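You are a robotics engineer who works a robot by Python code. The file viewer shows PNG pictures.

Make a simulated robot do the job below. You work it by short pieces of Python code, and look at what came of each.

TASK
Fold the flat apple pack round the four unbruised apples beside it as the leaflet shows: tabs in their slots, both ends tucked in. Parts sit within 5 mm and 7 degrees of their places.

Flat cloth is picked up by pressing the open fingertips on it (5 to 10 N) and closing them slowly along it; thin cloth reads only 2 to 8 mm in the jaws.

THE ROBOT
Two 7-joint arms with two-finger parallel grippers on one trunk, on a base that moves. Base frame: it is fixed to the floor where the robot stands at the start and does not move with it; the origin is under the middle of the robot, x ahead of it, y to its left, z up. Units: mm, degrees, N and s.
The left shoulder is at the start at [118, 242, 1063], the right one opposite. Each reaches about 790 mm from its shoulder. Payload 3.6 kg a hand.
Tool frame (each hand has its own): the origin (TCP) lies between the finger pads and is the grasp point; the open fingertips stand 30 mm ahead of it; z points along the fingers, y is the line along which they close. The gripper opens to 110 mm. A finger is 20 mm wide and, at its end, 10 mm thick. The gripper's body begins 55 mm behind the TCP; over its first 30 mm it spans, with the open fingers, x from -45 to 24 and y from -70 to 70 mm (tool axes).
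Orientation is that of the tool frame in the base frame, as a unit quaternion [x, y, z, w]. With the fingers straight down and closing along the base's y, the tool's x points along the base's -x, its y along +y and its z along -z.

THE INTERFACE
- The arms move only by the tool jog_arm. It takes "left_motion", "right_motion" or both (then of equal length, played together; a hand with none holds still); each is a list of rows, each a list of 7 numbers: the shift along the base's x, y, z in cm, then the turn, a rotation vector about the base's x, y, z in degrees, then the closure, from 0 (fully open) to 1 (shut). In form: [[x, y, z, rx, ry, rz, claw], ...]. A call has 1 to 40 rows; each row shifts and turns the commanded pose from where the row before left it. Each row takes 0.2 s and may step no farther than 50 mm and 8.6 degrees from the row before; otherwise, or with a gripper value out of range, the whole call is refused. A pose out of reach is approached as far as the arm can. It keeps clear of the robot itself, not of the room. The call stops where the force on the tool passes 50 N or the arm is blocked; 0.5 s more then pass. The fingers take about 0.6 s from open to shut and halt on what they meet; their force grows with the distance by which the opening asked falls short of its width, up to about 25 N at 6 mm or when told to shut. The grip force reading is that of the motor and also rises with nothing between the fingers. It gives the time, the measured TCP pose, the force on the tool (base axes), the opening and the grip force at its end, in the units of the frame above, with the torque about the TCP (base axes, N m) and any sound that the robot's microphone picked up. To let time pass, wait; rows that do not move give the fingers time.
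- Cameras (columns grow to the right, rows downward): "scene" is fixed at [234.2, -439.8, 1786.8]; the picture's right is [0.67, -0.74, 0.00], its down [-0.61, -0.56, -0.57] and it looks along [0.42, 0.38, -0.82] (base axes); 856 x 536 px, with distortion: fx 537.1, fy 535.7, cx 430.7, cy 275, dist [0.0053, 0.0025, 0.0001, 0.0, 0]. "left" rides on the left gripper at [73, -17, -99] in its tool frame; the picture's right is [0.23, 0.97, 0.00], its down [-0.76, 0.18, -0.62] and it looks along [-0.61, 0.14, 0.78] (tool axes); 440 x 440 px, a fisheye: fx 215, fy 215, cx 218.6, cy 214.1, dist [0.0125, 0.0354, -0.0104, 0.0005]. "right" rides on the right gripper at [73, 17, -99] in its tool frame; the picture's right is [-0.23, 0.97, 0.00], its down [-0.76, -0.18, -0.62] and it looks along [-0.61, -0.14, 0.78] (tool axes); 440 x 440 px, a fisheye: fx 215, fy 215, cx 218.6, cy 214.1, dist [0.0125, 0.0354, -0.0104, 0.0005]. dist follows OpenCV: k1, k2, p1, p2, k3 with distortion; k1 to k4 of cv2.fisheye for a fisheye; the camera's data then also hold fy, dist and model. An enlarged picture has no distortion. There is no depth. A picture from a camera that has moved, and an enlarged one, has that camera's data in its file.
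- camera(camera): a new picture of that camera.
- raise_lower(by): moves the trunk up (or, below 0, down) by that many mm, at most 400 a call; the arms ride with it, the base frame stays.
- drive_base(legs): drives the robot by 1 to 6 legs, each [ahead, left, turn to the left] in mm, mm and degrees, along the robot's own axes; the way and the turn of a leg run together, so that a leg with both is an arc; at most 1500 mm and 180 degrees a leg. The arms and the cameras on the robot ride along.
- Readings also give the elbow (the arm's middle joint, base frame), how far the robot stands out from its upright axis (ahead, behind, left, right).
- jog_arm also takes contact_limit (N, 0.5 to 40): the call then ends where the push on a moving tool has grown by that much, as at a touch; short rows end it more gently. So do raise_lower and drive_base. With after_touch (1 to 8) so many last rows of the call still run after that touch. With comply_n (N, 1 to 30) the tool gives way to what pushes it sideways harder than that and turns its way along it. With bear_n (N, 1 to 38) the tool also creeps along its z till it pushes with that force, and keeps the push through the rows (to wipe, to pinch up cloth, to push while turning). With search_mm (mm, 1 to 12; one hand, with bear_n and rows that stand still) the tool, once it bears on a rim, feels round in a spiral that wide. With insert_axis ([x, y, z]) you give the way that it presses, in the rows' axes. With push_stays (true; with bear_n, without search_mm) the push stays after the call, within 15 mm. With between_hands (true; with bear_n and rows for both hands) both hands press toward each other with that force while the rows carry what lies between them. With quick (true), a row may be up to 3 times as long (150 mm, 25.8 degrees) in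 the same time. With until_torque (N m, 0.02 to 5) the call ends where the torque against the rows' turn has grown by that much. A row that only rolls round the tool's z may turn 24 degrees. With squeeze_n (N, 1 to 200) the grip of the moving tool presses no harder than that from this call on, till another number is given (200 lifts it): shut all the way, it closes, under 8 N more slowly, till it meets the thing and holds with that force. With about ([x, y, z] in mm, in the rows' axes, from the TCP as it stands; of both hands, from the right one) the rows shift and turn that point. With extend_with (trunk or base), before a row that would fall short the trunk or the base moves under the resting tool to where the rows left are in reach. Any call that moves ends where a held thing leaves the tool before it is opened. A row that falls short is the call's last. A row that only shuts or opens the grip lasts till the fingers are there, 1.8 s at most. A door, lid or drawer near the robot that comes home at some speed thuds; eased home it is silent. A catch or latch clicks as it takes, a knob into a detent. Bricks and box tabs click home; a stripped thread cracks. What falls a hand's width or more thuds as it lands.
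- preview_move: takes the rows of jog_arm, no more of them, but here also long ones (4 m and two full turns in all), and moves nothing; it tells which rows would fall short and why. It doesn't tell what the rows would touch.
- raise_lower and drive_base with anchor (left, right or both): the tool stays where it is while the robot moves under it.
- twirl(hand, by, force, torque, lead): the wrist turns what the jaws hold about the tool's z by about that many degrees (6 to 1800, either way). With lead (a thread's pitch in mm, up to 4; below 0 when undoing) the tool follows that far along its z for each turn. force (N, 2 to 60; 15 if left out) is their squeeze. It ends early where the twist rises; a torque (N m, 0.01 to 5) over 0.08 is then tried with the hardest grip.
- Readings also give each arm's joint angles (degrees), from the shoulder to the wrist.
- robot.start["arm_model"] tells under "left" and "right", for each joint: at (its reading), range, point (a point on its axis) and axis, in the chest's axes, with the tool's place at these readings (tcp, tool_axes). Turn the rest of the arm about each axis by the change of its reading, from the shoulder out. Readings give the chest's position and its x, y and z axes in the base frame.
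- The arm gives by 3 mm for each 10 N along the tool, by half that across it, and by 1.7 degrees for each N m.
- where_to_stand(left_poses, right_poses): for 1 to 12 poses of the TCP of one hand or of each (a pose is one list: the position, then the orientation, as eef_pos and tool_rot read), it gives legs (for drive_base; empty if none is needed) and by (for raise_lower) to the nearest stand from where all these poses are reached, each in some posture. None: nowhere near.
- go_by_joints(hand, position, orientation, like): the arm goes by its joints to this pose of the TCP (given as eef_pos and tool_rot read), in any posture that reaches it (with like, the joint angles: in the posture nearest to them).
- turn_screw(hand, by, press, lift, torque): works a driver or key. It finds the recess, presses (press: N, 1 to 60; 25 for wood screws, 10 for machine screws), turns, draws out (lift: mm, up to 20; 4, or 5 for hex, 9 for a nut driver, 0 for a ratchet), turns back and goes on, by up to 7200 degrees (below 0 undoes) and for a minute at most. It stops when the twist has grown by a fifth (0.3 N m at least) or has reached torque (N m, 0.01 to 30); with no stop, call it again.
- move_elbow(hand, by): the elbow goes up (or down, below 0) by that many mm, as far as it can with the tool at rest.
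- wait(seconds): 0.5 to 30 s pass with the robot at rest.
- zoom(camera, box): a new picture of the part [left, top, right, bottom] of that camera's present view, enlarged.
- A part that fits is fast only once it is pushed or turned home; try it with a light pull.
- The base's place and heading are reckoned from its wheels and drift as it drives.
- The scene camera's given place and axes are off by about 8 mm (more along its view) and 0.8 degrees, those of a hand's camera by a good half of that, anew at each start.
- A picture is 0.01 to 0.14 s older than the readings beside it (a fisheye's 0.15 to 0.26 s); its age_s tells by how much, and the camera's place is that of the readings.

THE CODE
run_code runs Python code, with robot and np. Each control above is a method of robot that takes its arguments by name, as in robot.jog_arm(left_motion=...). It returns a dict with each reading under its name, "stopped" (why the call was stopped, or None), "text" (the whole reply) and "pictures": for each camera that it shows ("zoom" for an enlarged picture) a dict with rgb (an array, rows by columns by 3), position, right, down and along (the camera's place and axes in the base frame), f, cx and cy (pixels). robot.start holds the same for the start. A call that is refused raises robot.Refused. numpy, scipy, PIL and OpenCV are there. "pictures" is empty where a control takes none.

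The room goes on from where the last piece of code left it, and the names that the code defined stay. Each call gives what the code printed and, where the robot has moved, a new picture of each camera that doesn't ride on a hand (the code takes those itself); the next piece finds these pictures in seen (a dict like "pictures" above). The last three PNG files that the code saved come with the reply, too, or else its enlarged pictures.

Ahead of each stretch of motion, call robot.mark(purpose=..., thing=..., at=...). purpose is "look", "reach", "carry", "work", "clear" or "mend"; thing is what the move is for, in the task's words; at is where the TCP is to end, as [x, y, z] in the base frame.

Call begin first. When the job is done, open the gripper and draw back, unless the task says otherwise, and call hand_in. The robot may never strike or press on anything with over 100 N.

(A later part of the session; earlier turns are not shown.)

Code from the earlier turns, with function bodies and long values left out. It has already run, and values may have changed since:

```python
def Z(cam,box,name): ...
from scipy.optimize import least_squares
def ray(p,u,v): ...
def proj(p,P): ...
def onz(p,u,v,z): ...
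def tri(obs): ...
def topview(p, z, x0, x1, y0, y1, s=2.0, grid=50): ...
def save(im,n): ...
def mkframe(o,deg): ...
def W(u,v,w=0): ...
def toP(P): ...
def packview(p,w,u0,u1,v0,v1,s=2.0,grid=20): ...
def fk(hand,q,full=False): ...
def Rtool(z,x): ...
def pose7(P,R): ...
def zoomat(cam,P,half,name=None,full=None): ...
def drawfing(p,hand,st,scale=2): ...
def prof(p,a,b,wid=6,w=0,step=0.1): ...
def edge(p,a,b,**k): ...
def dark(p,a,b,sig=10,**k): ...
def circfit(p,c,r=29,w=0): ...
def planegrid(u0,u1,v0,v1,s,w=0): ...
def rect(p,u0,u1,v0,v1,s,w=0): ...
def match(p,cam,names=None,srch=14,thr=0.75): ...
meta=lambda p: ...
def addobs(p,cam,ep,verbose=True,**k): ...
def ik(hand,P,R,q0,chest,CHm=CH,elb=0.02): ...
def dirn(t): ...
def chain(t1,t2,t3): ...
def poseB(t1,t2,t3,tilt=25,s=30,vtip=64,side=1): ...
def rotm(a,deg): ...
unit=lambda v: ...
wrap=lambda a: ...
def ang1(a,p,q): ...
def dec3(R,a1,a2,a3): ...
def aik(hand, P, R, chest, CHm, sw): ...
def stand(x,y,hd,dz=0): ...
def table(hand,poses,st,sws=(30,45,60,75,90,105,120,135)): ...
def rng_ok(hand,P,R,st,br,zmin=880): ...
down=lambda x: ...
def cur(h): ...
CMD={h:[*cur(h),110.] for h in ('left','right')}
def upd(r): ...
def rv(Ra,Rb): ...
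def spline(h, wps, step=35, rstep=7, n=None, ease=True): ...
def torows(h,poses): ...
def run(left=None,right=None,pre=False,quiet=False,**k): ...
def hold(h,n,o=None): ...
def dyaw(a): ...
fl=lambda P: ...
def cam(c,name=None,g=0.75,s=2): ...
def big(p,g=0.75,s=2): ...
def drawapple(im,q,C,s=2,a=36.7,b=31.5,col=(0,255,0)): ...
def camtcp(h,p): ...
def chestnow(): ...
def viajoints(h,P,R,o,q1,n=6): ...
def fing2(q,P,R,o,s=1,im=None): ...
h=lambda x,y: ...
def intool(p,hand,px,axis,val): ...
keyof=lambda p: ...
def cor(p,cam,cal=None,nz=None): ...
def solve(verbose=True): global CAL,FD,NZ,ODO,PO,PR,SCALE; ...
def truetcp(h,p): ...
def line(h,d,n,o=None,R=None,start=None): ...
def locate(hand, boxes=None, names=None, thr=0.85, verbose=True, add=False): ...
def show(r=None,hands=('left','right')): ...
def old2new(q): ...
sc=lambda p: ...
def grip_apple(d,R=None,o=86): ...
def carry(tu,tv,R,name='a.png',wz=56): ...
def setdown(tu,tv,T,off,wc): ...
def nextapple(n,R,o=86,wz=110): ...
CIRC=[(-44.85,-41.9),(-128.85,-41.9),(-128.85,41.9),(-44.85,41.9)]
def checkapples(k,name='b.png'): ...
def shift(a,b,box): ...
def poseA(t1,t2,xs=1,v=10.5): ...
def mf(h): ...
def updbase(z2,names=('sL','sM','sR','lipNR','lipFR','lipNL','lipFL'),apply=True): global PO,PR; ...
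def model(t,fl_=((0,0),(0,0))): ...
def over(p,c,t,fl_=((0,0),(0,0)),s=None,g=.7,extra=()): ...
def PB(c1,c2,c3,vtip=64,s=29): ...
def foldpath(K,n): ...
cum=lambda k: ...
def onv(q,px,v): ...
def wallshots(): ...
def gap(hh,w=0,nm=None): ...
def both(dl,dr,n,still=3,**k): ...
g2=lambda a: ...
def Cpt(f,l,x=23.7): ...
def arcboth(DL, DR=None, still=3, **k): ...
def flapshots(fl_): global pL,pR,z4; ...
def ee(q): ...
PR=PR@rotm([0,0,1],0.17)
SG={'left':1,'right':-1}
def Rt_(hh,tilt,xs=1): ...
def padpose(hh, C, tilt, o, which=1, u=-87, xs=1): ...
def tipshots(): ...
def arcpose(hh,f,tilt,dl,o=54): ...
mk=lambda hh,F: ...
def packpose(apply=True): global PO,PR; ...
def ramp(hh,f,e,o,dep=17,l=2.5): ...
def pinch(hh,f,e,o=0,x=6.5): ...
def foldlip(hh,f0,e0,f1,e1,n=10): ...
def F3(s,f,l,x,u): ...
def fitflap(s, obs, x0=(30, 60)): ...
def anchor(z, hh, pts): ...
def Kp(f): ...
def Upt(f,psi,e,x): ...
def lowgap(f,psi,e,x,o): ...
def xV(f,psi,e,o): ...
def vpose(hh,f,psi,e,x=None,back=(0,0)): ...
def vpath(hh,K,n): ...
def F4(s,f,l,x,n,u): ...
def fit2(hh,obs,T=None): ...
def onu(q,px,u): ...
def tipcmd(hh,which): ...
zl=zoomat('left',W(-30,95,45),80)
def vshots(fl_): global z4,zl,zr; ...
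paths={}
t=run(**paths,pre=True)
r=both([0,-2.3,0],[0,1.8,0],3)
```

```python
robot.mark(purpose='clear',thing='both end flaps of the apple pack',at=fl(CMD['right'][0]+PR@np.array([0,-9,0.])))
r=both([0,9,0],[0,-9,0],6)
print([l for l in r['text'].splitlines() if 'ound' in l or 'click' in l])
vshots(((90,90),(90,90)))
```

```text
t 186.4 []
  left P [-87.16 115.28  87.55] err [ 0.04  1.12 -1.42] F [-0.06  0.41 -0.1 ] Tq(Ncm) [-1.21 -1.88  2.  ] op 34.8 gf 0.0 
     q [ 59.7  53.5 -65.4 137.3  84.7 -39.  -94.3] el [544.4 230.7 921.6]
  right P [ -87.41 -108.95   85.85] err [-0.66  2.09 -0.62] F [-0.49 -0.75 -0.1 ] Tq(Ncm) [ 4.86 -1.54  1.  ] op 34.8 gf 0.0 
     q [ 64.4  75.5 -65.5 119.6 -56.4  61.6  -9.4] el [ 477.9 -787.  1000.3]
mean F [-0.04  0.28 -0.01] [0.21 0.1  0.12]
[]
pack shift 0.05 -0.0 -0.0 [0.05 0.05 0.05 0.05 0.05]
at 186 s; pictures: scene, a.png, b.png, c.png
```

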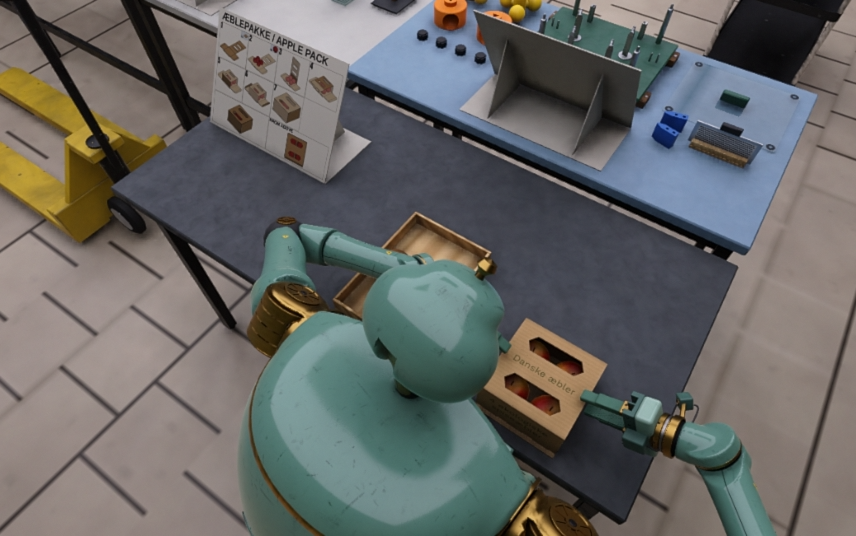

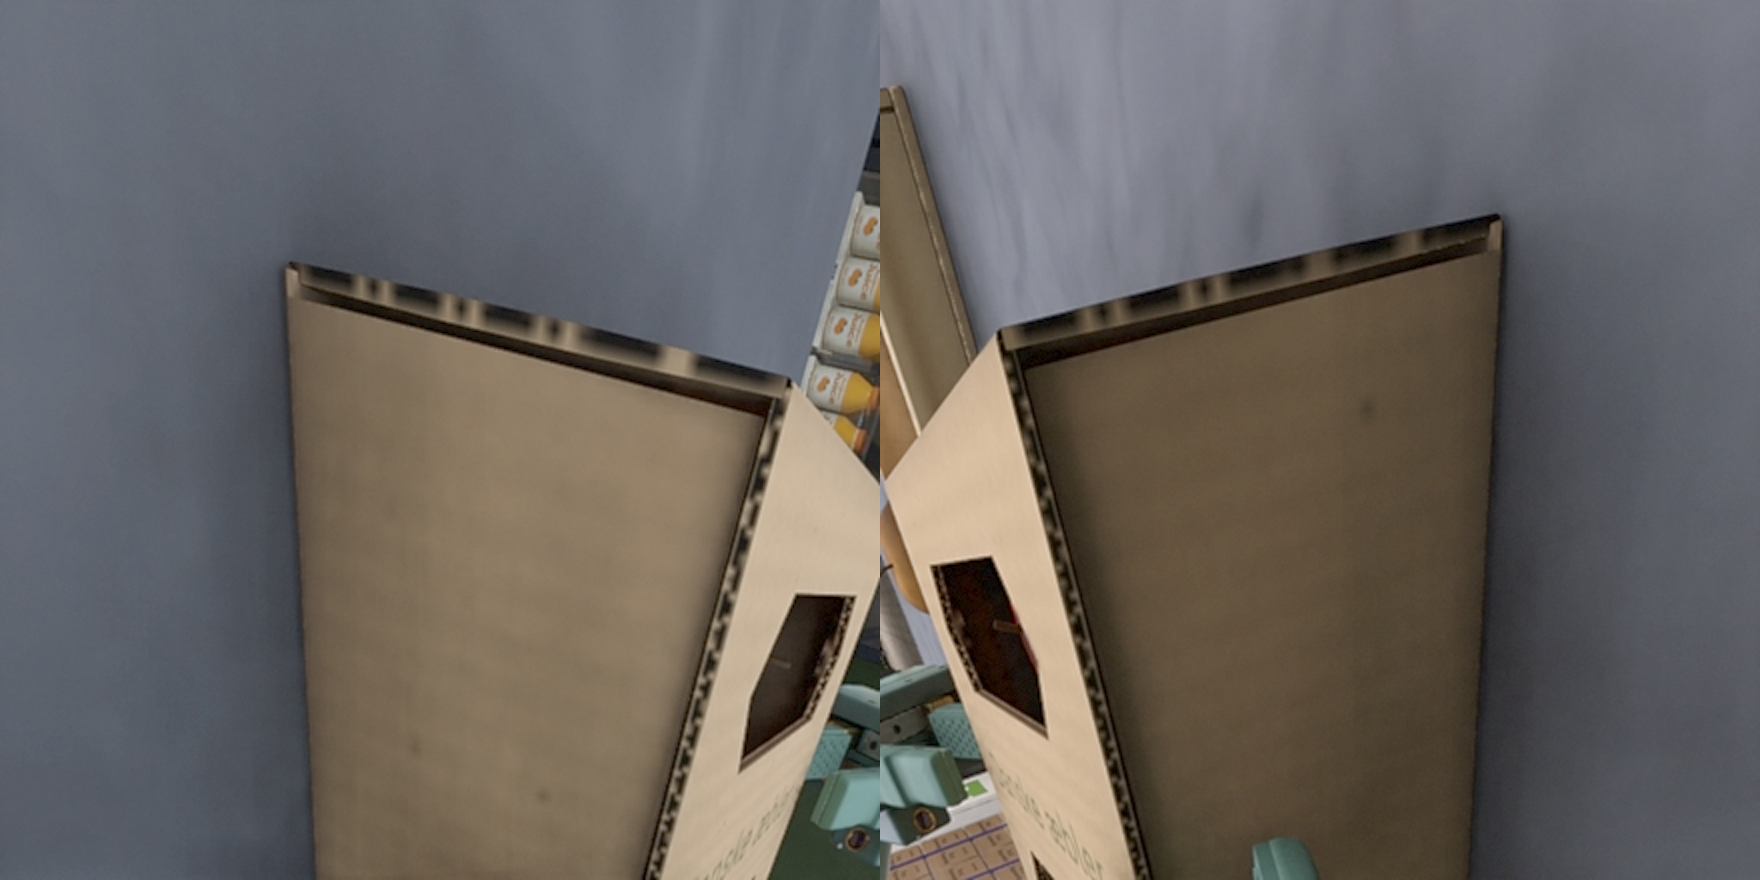

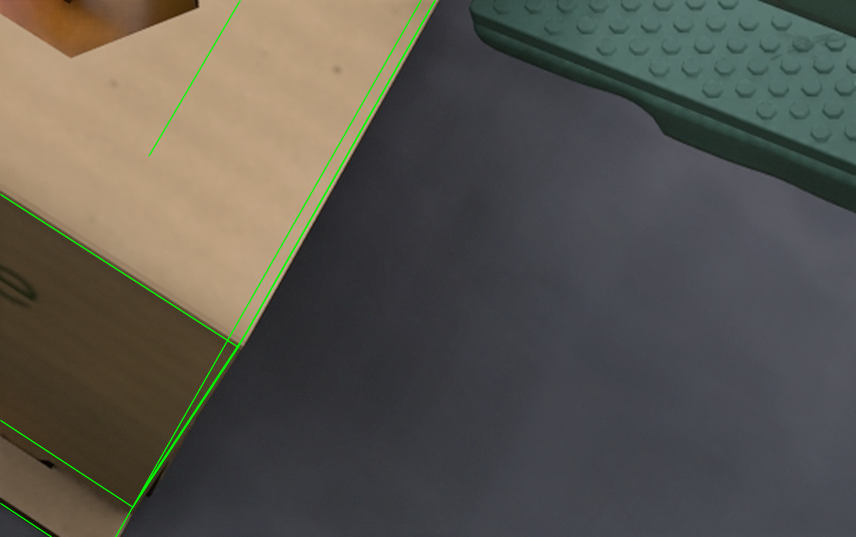

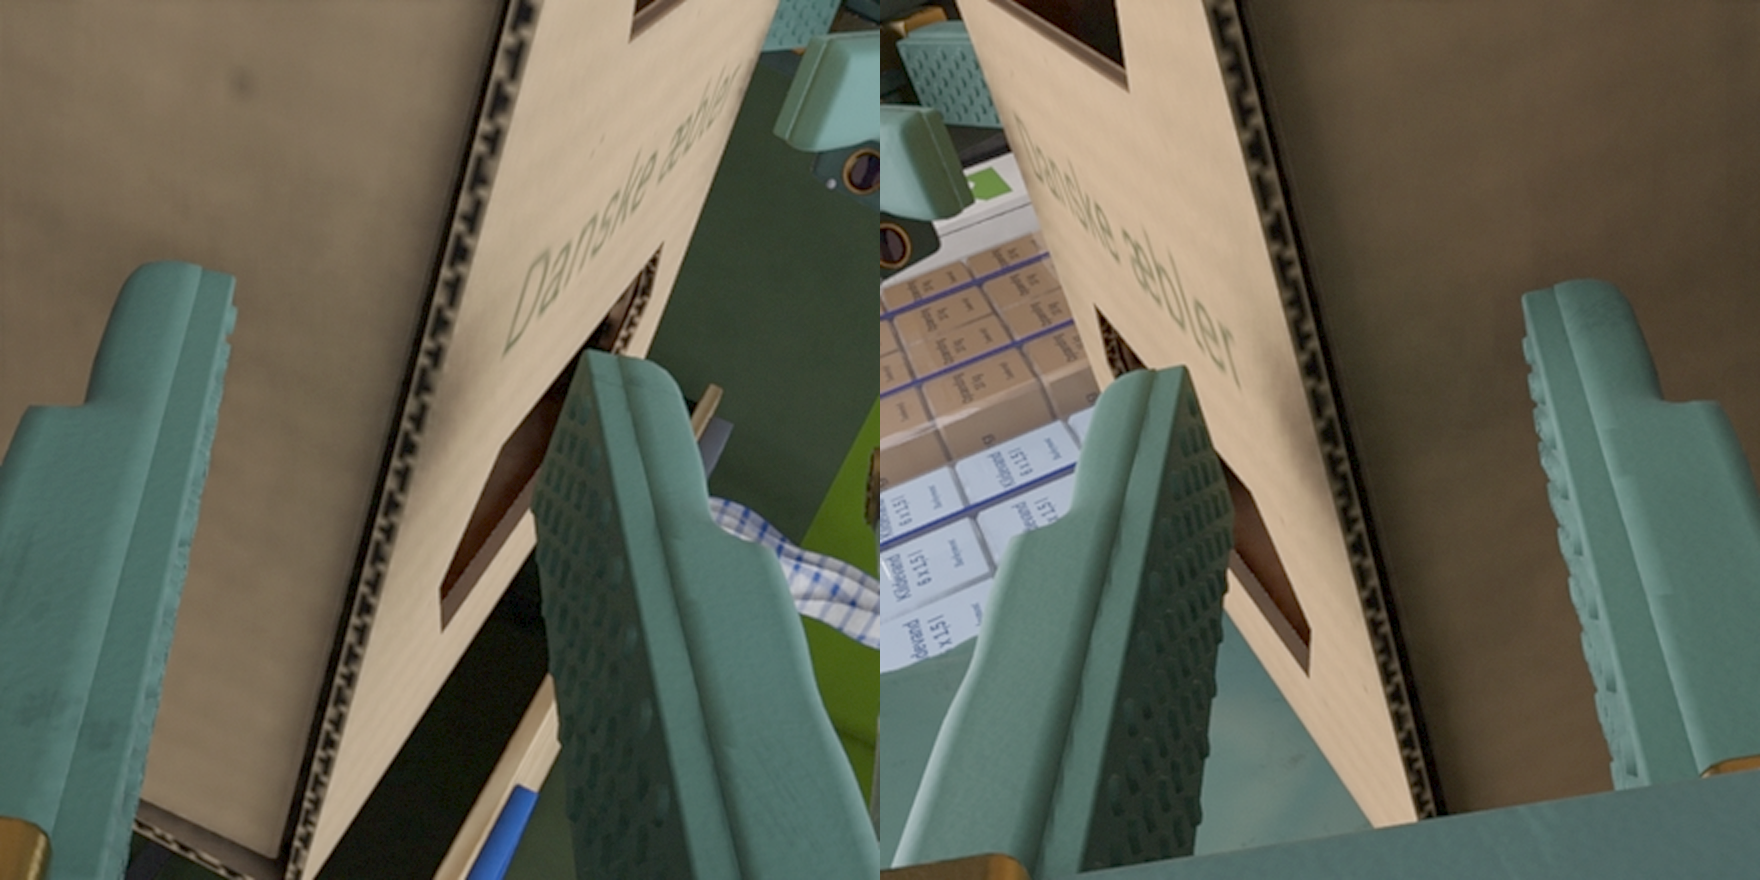

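```python
print(zl['rgb'].shape)
def cshots():
    out={}
    for hh in ('left','right'):
        s=SG[hh];out[hh]=[zoomat(hh,W(-4,s*86,74),18),zoomat(hh,W(-4,s*86,3),18)]
    return out
cs0=cshots()
save(np.hstack([big(p,.6) for p in cs0['left']]),'a.png');save(np.hstack([big(p,.6) for p in cs0['right']]),'b.png')
```

```text
(440, 440, 3)
at 186 s; pictures: a.png, b.png
```

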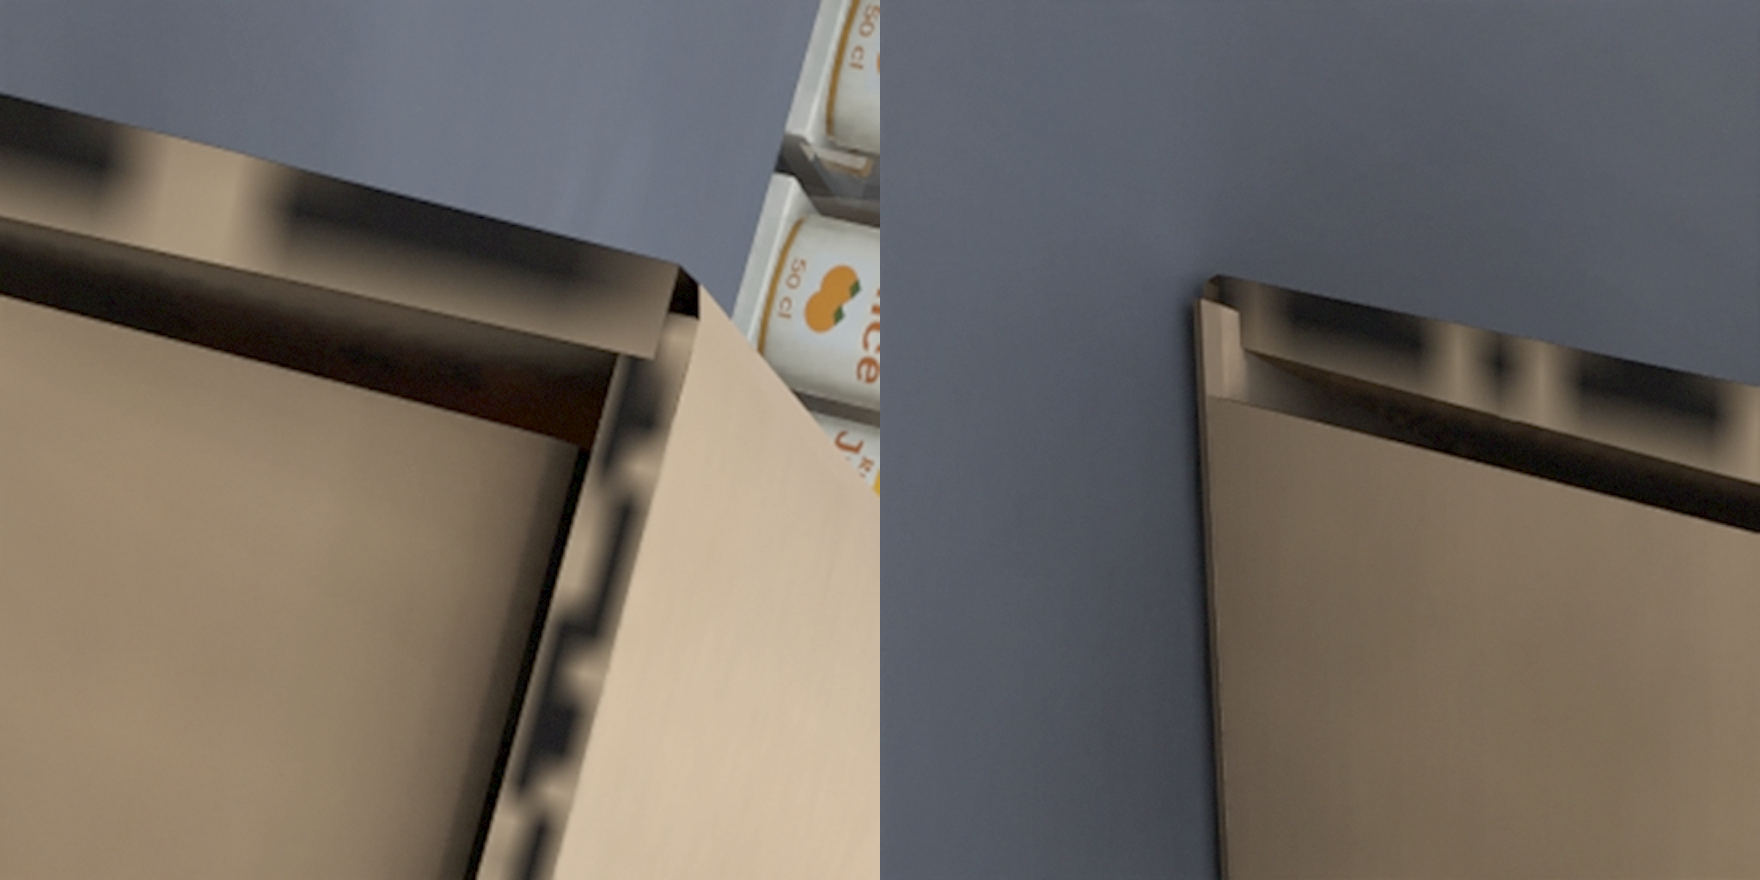

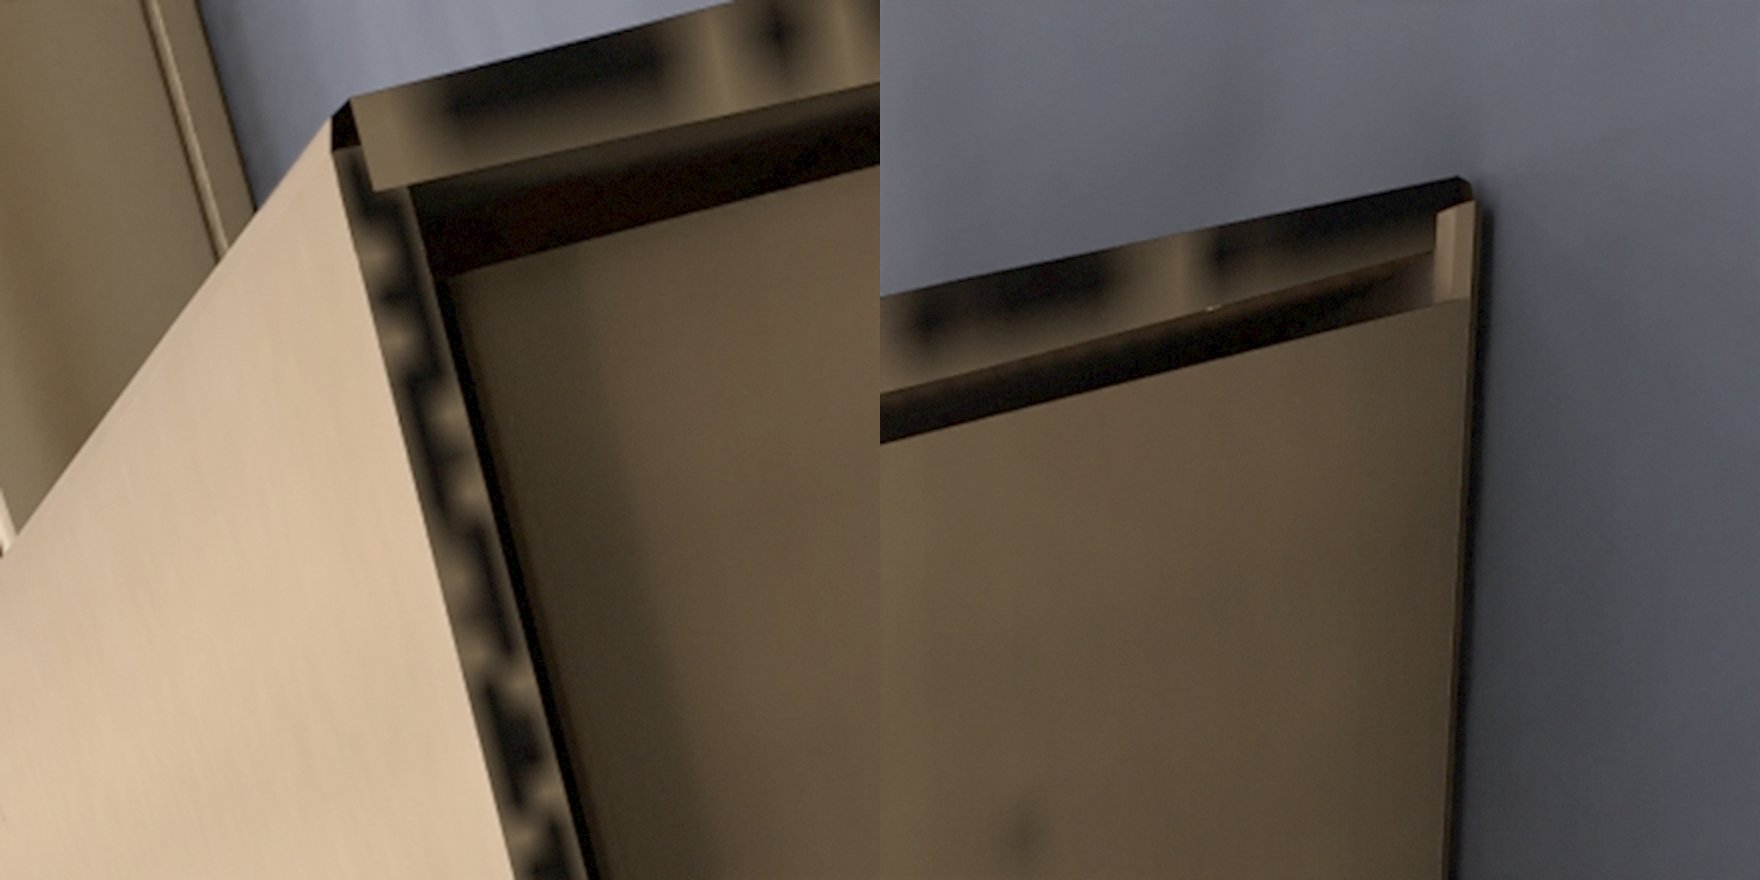

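```python
def flapang(hh,pics,ta,ba,tf,bf):
    s=SG[hh];q=[cor(p,hh,nz={}) for p in pics]
    D=[ray(q[0],*h(*ta))[1],ray(q[1],*h(*ba))[1]];X=[W(0,s*86.35,78.85),W(0,s*86.35,-1.5)];C=q[0]['position']
    f=least_squares(lambda t:np.r_[np.concatenate([((x-C-t)-d*((x-C-t)@d))/.1 for x,d in zip(X,D)]),t/3],np.zeros(3));C=toP(C+f.x)
    db=PR.T@ray(q[1],*h(*bf))[1];B=C+db*(s*87.85-C[1])/db[1]
    dt=PR.T@ray(q[0],*h(*tf))[1];T=C+dt*(B[0]-C[0])/dt[0]
    print(hh,'cam shift',PR.T@f.x,'bottom',B,'top',T,'angle',90+np.degrees(np.arctan2(s*(B[1]-T[1]),T[2]-B[2])),'top in by',s*(B[1]-T[1]))
flapang('left',cs0['left'],(666,310.5),(338.5,303.5),(578,446),(325,395))
flapang('right',cs0['right'],(362.5,144.5),(575.5,206.5),(452,275),(589,297))
```

```text
left cam shift [-1.95 -1.63 -0.6 ] bottom [-3.12 87.85 -1.08] top [-3.12 83.31 76.41] angle 93.35525188053415 top in by 4.5428814652177465
right cam shift [-1.2   0.47  0.09] bottom [ -3.06 -87.85  -1.14] top [ -3.06 -83.54  76.22] angle 93.18808202706562 top in by 4.308655747579337
at 186 s; pictures: none, as the robot has not moved
```

```python
r=upd(robot.wait(seconds=5));print(mf('left'),mf('right'))
cs1=cshots()
save(np.hstack([big(cs0['left'][0],.6),big(cs1['left'][0],.6)]),'a.png');save(np.hstack([big(cs0['right'][0],.6),big(cs1['right'][0],.6)]),'b.png')
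z=zoomat('scene',W(-87,0,60),75);save(big(z,.7,2),'c.png')
```

```text
[-0.09 -0.05  0.07] [ 0.03 -0.03 -0.1 ]
at 191 s; pictures: scene, a.png, b.png, c.png
```

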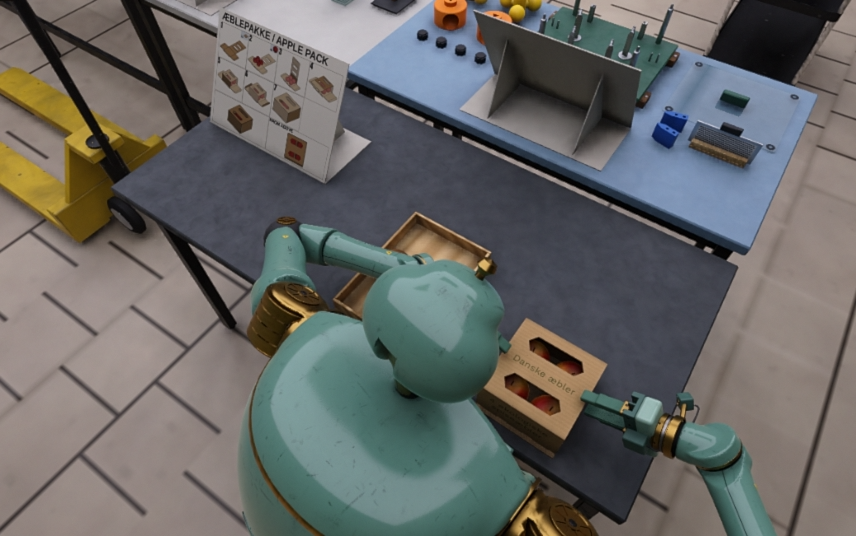

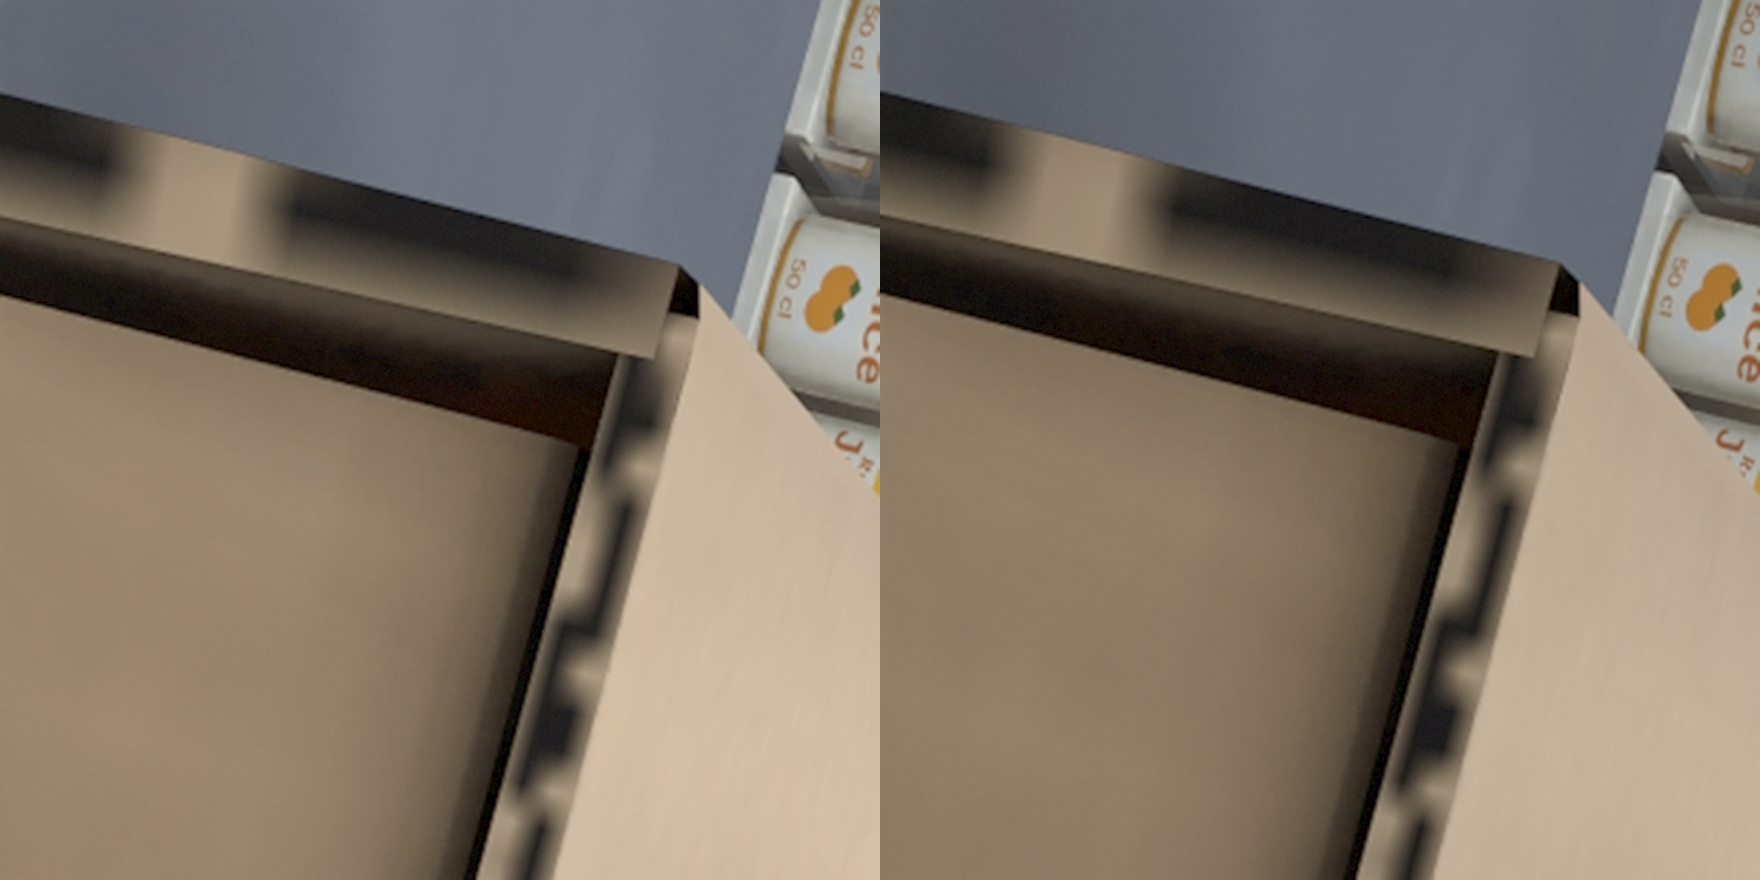

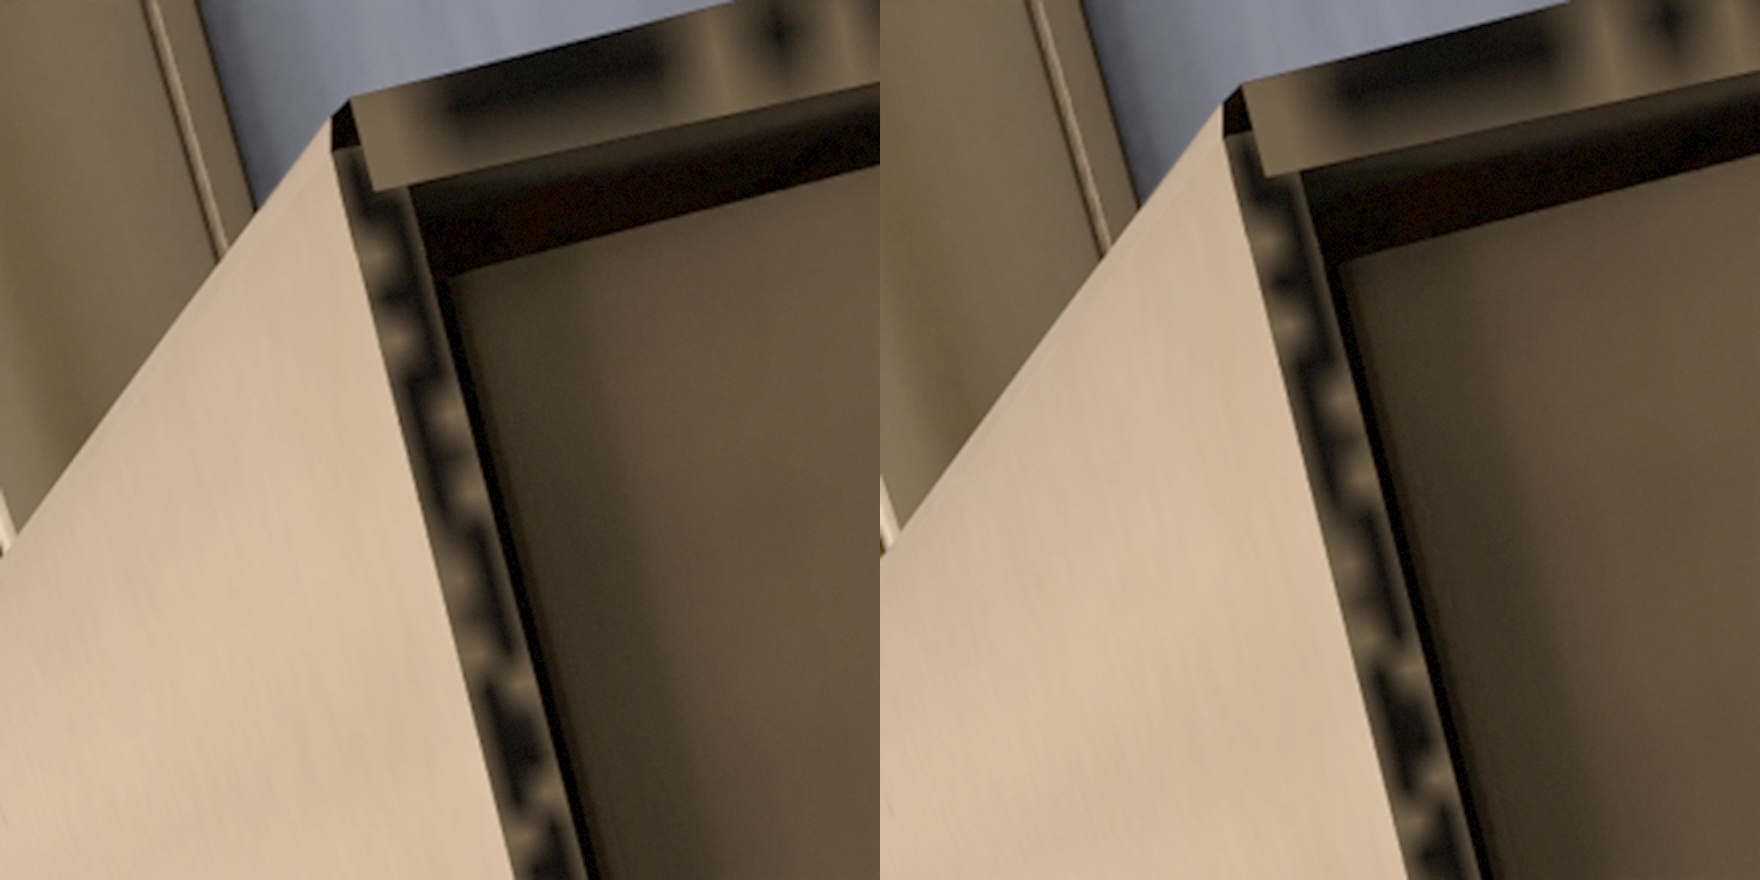

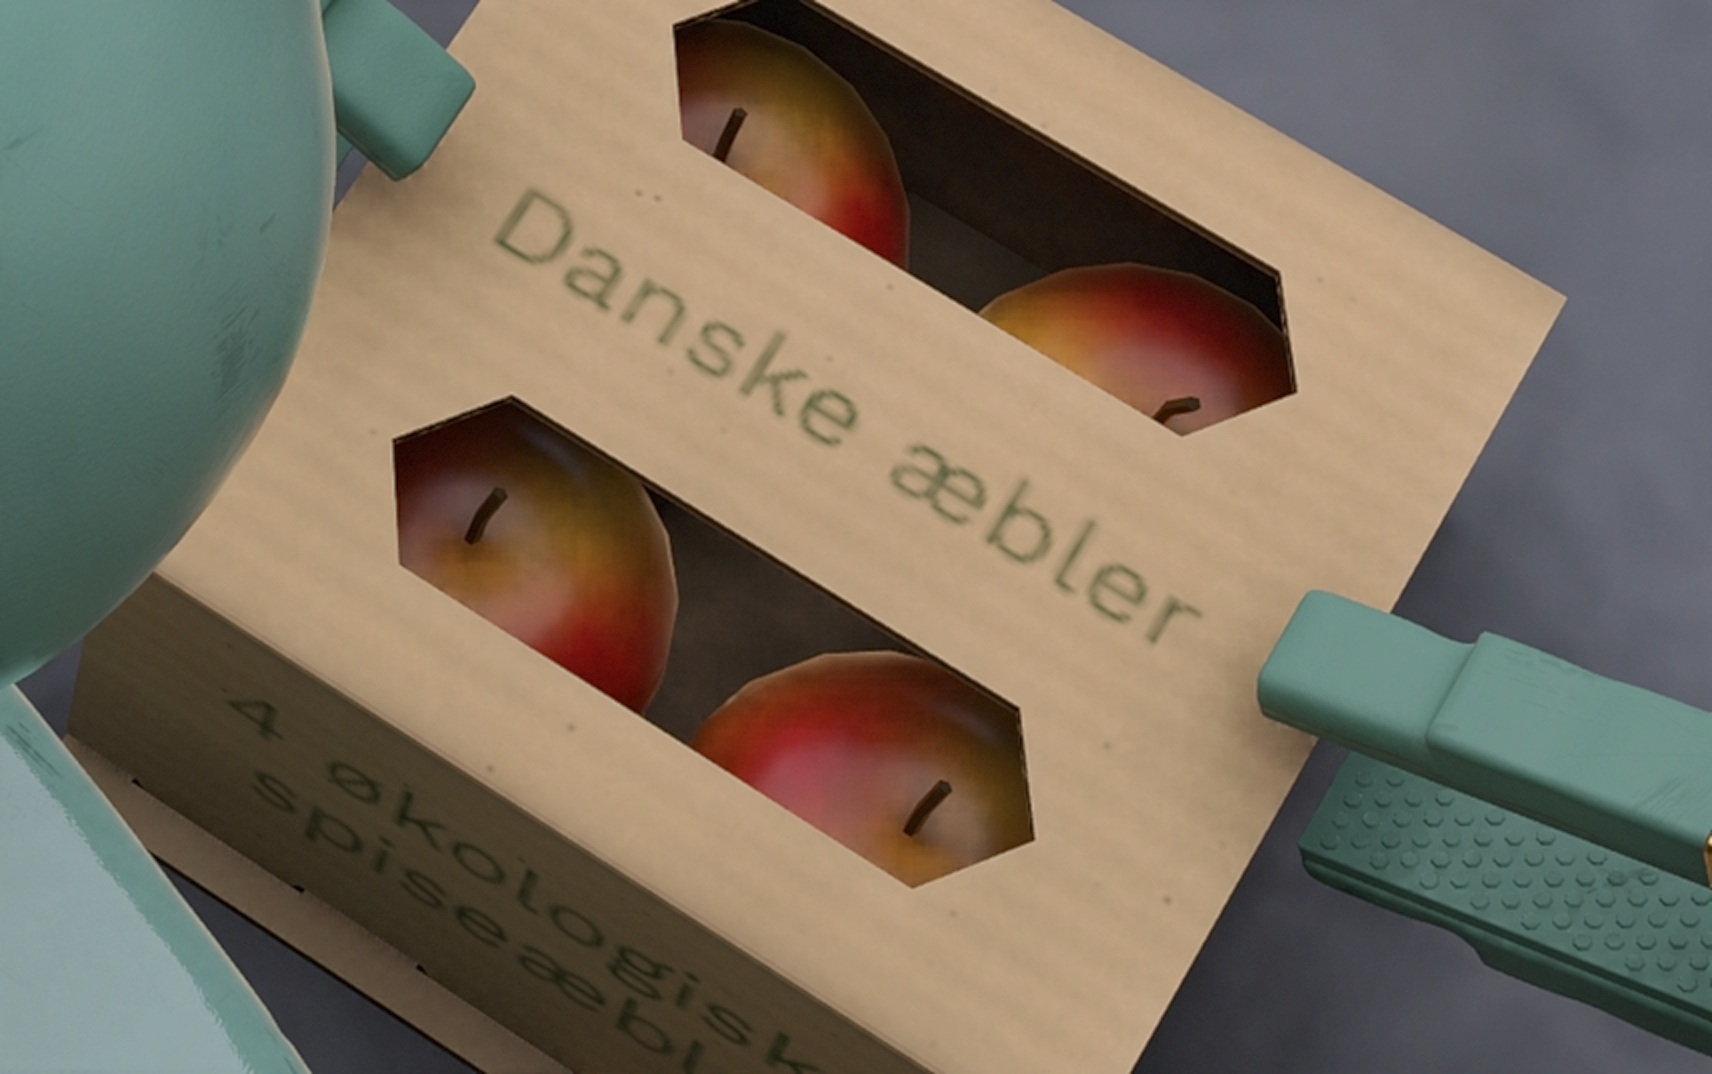

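```python
fc={hh:zoomat(hh,W(-170,SG[hh]*86,68),16) for hh in SG}
save(np.hstack([big(fc['left'],.55),big(fc['right'],.55)]),'a.png')
save(np.hstack([big(cam('left'),.6),big(cam('right'),.6)]),'b.png')
```

```text
at 191 s; pictures: a.png, b.png
```

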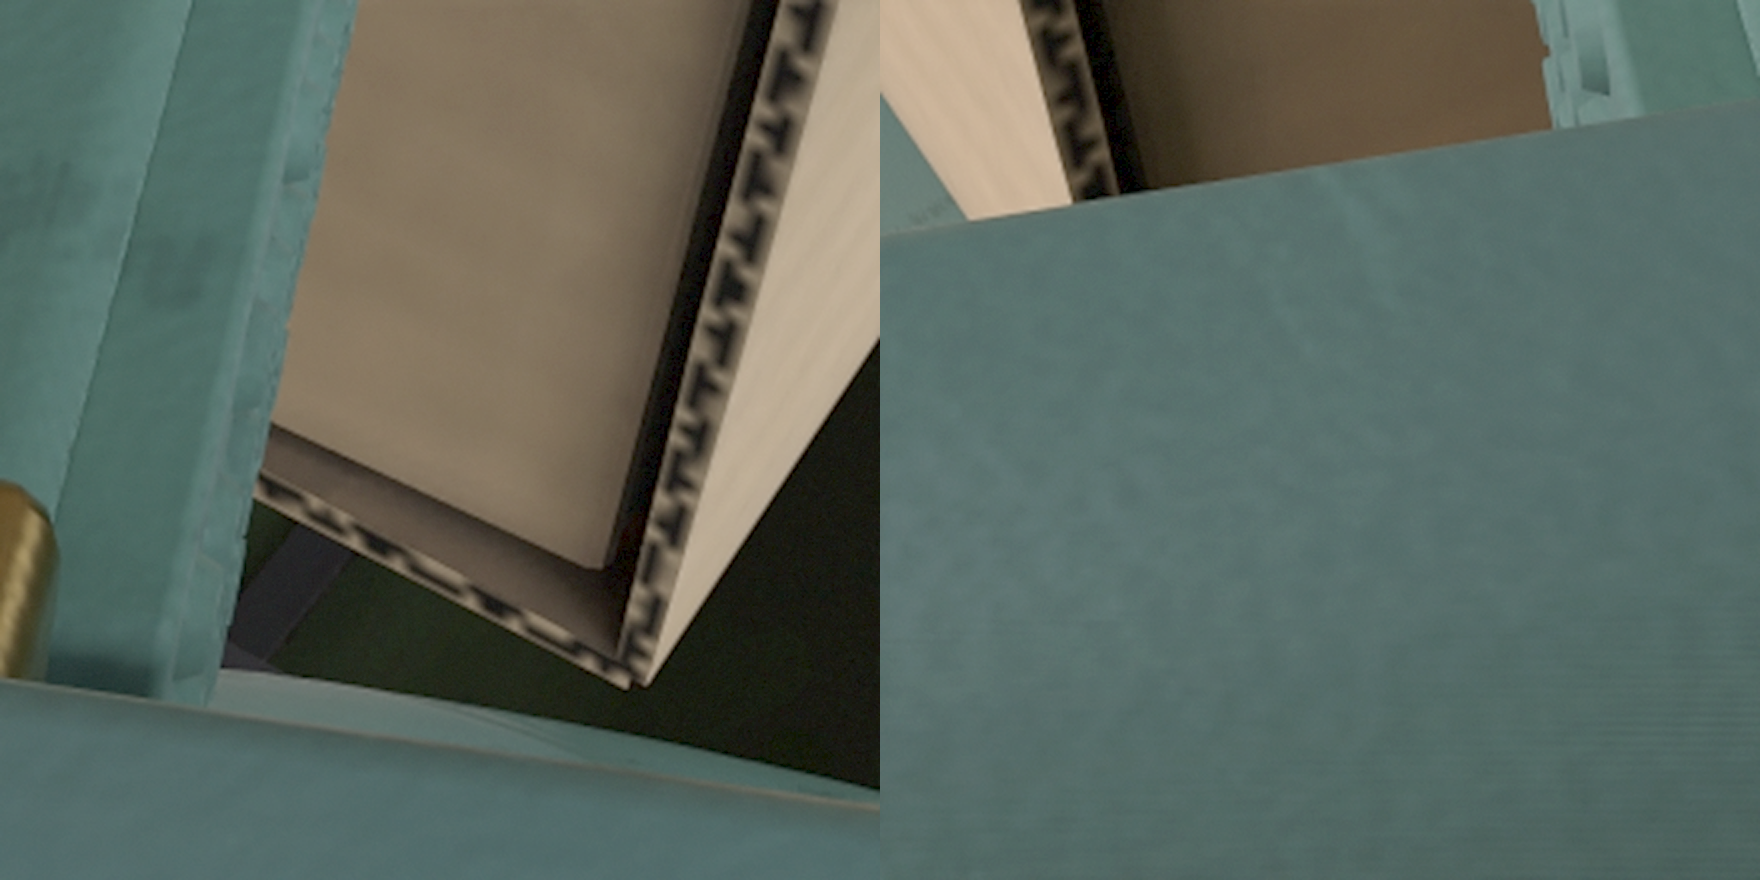

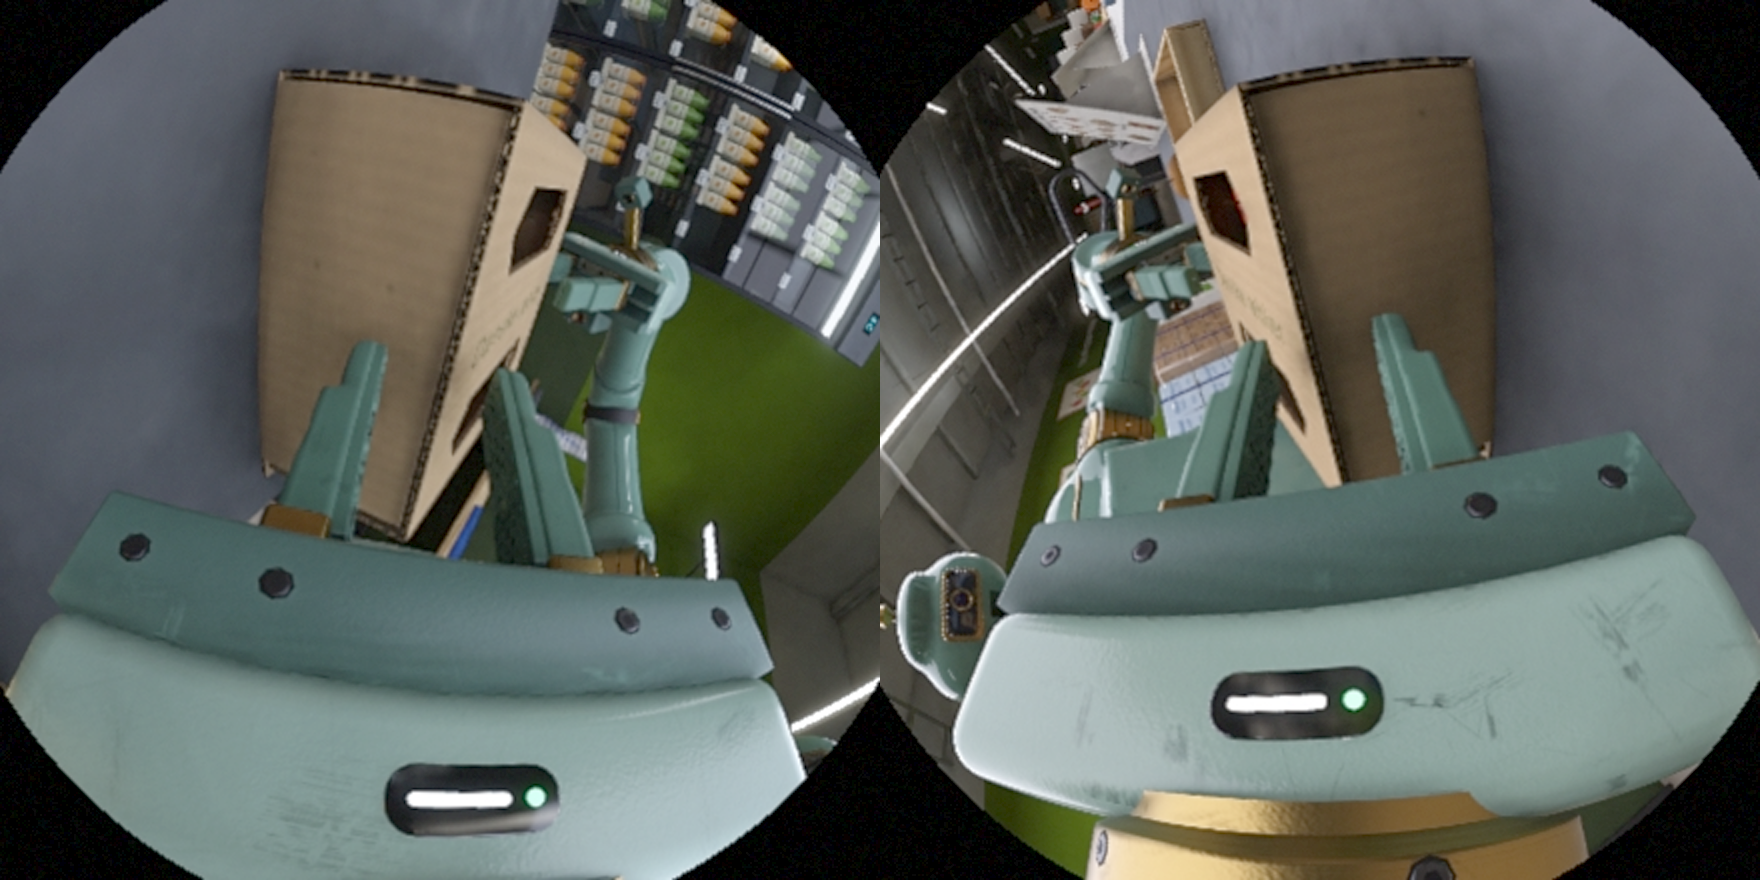

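```python
q=cor(fc['left'],'left',nz={});C=toP(q['position'])+[-1.95,-1.63,-.6]
def onv(px,v): d=PR.T@ray(q,*h(*px))[1];return C+d*(v-C[1])/d[1]
def onu(px,u): d=PR.T@ray(q,*h(*px))[1];return C+d*(u-C[0])/d[0]
o_=onv((629,689),86.35);i_=onv((617,659),86.35);o2=onv((256,498),86.35);i2=onv((261,473),86.35)
print(C,o_,i_,o2,i2)
um=(o_[0]+i_[0])/2;um2=(o2[0]+i2[0])/2
print(onu((592,568),um+3.1),onu((274,423),um2+3.1))
print(CIRC)
qs=sc(z)
for px in ((470,542),(910,833),(716,165),(1155,425)):
    o,d=ray(qs,*h(*px));o=toP(o);d=PR.T@d
    print([ (o+d*(w-o[2])/d[2]).round(1) for w in (58,61,64)])
```

```text
[-16.09 202.73 111.44] [-172.31   86.35   80.84] [-170.38   86.35   79.66] [-172.99   86.35   55.55] [-170.66   86.35   55.61]
[-168.24   83.14   75.86] [-168.73   84.21   54.89]
[(-44.85, -41.9), (-128.85, -41.9), (-128.85, 41.9), (-44.85, 41.9)]
[array([-130.8,   40.7,   58. ]), array([-132.1,   40.4,   61. ]), array([-133.4,   40.1,   64. ])]
[array([-132.9,  -41.3,   58. ]), array([-134.2,  -41.3,   61. ]), array([-135.5,  -41.4,   64. ])]
[array([-47.9,  41.2,  58. ]), array([-49.5,  40.9,  61. ]), array([-51.1,  40.5,  64. ])]
[array([-47.6, -41.2,  58. ]), array([-49.2, -41.3,  61. ]), array([-50.8, -41.4,  64. ])]
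at 191 s; pictures: none, as the robot has not moved
```

```python
def corners(hh,half=14):
    s=SG[hh];full=cam(hh)
    P=[W(-3,s*86,76),W(-3,s*86,0),W(-171,s*86,76),W(-171,s*86,0),W(0,-s*86.35,80),W(-173.7,-s*86.35,80)]
    Z=[zoomat(hh,p,half,full=full) for p in P]
    for n,i in zip('abc',(0,2,4)): save(np.hstack([big(Z[i],.55),big(Z[i+1],.55)]),n+'.png')
    return Z
ZL=corners('left')
for p in ZL: print(p['position'],p['f'],p['cx'],p['cy'])
```

```text
[ 722.  -110.9  897.5] 1641.4 -87.2 1698.1
[ 722.  -110.9  897.5] 1466.1 890.9 1787.1
[ 722.  -110.9  897.5] 1641.4 389.6 -131.2
[ 722.  -110.9  897.5] 1641.4 904.2 130.4
[ 722.  -110.9  897.5] 1641.4 -440.2 1481.5
[ 722.  -110.9  897.5] 1641.4 -32.2 415.4
at 191 s; pictures: a.png, b.png, c.png
```

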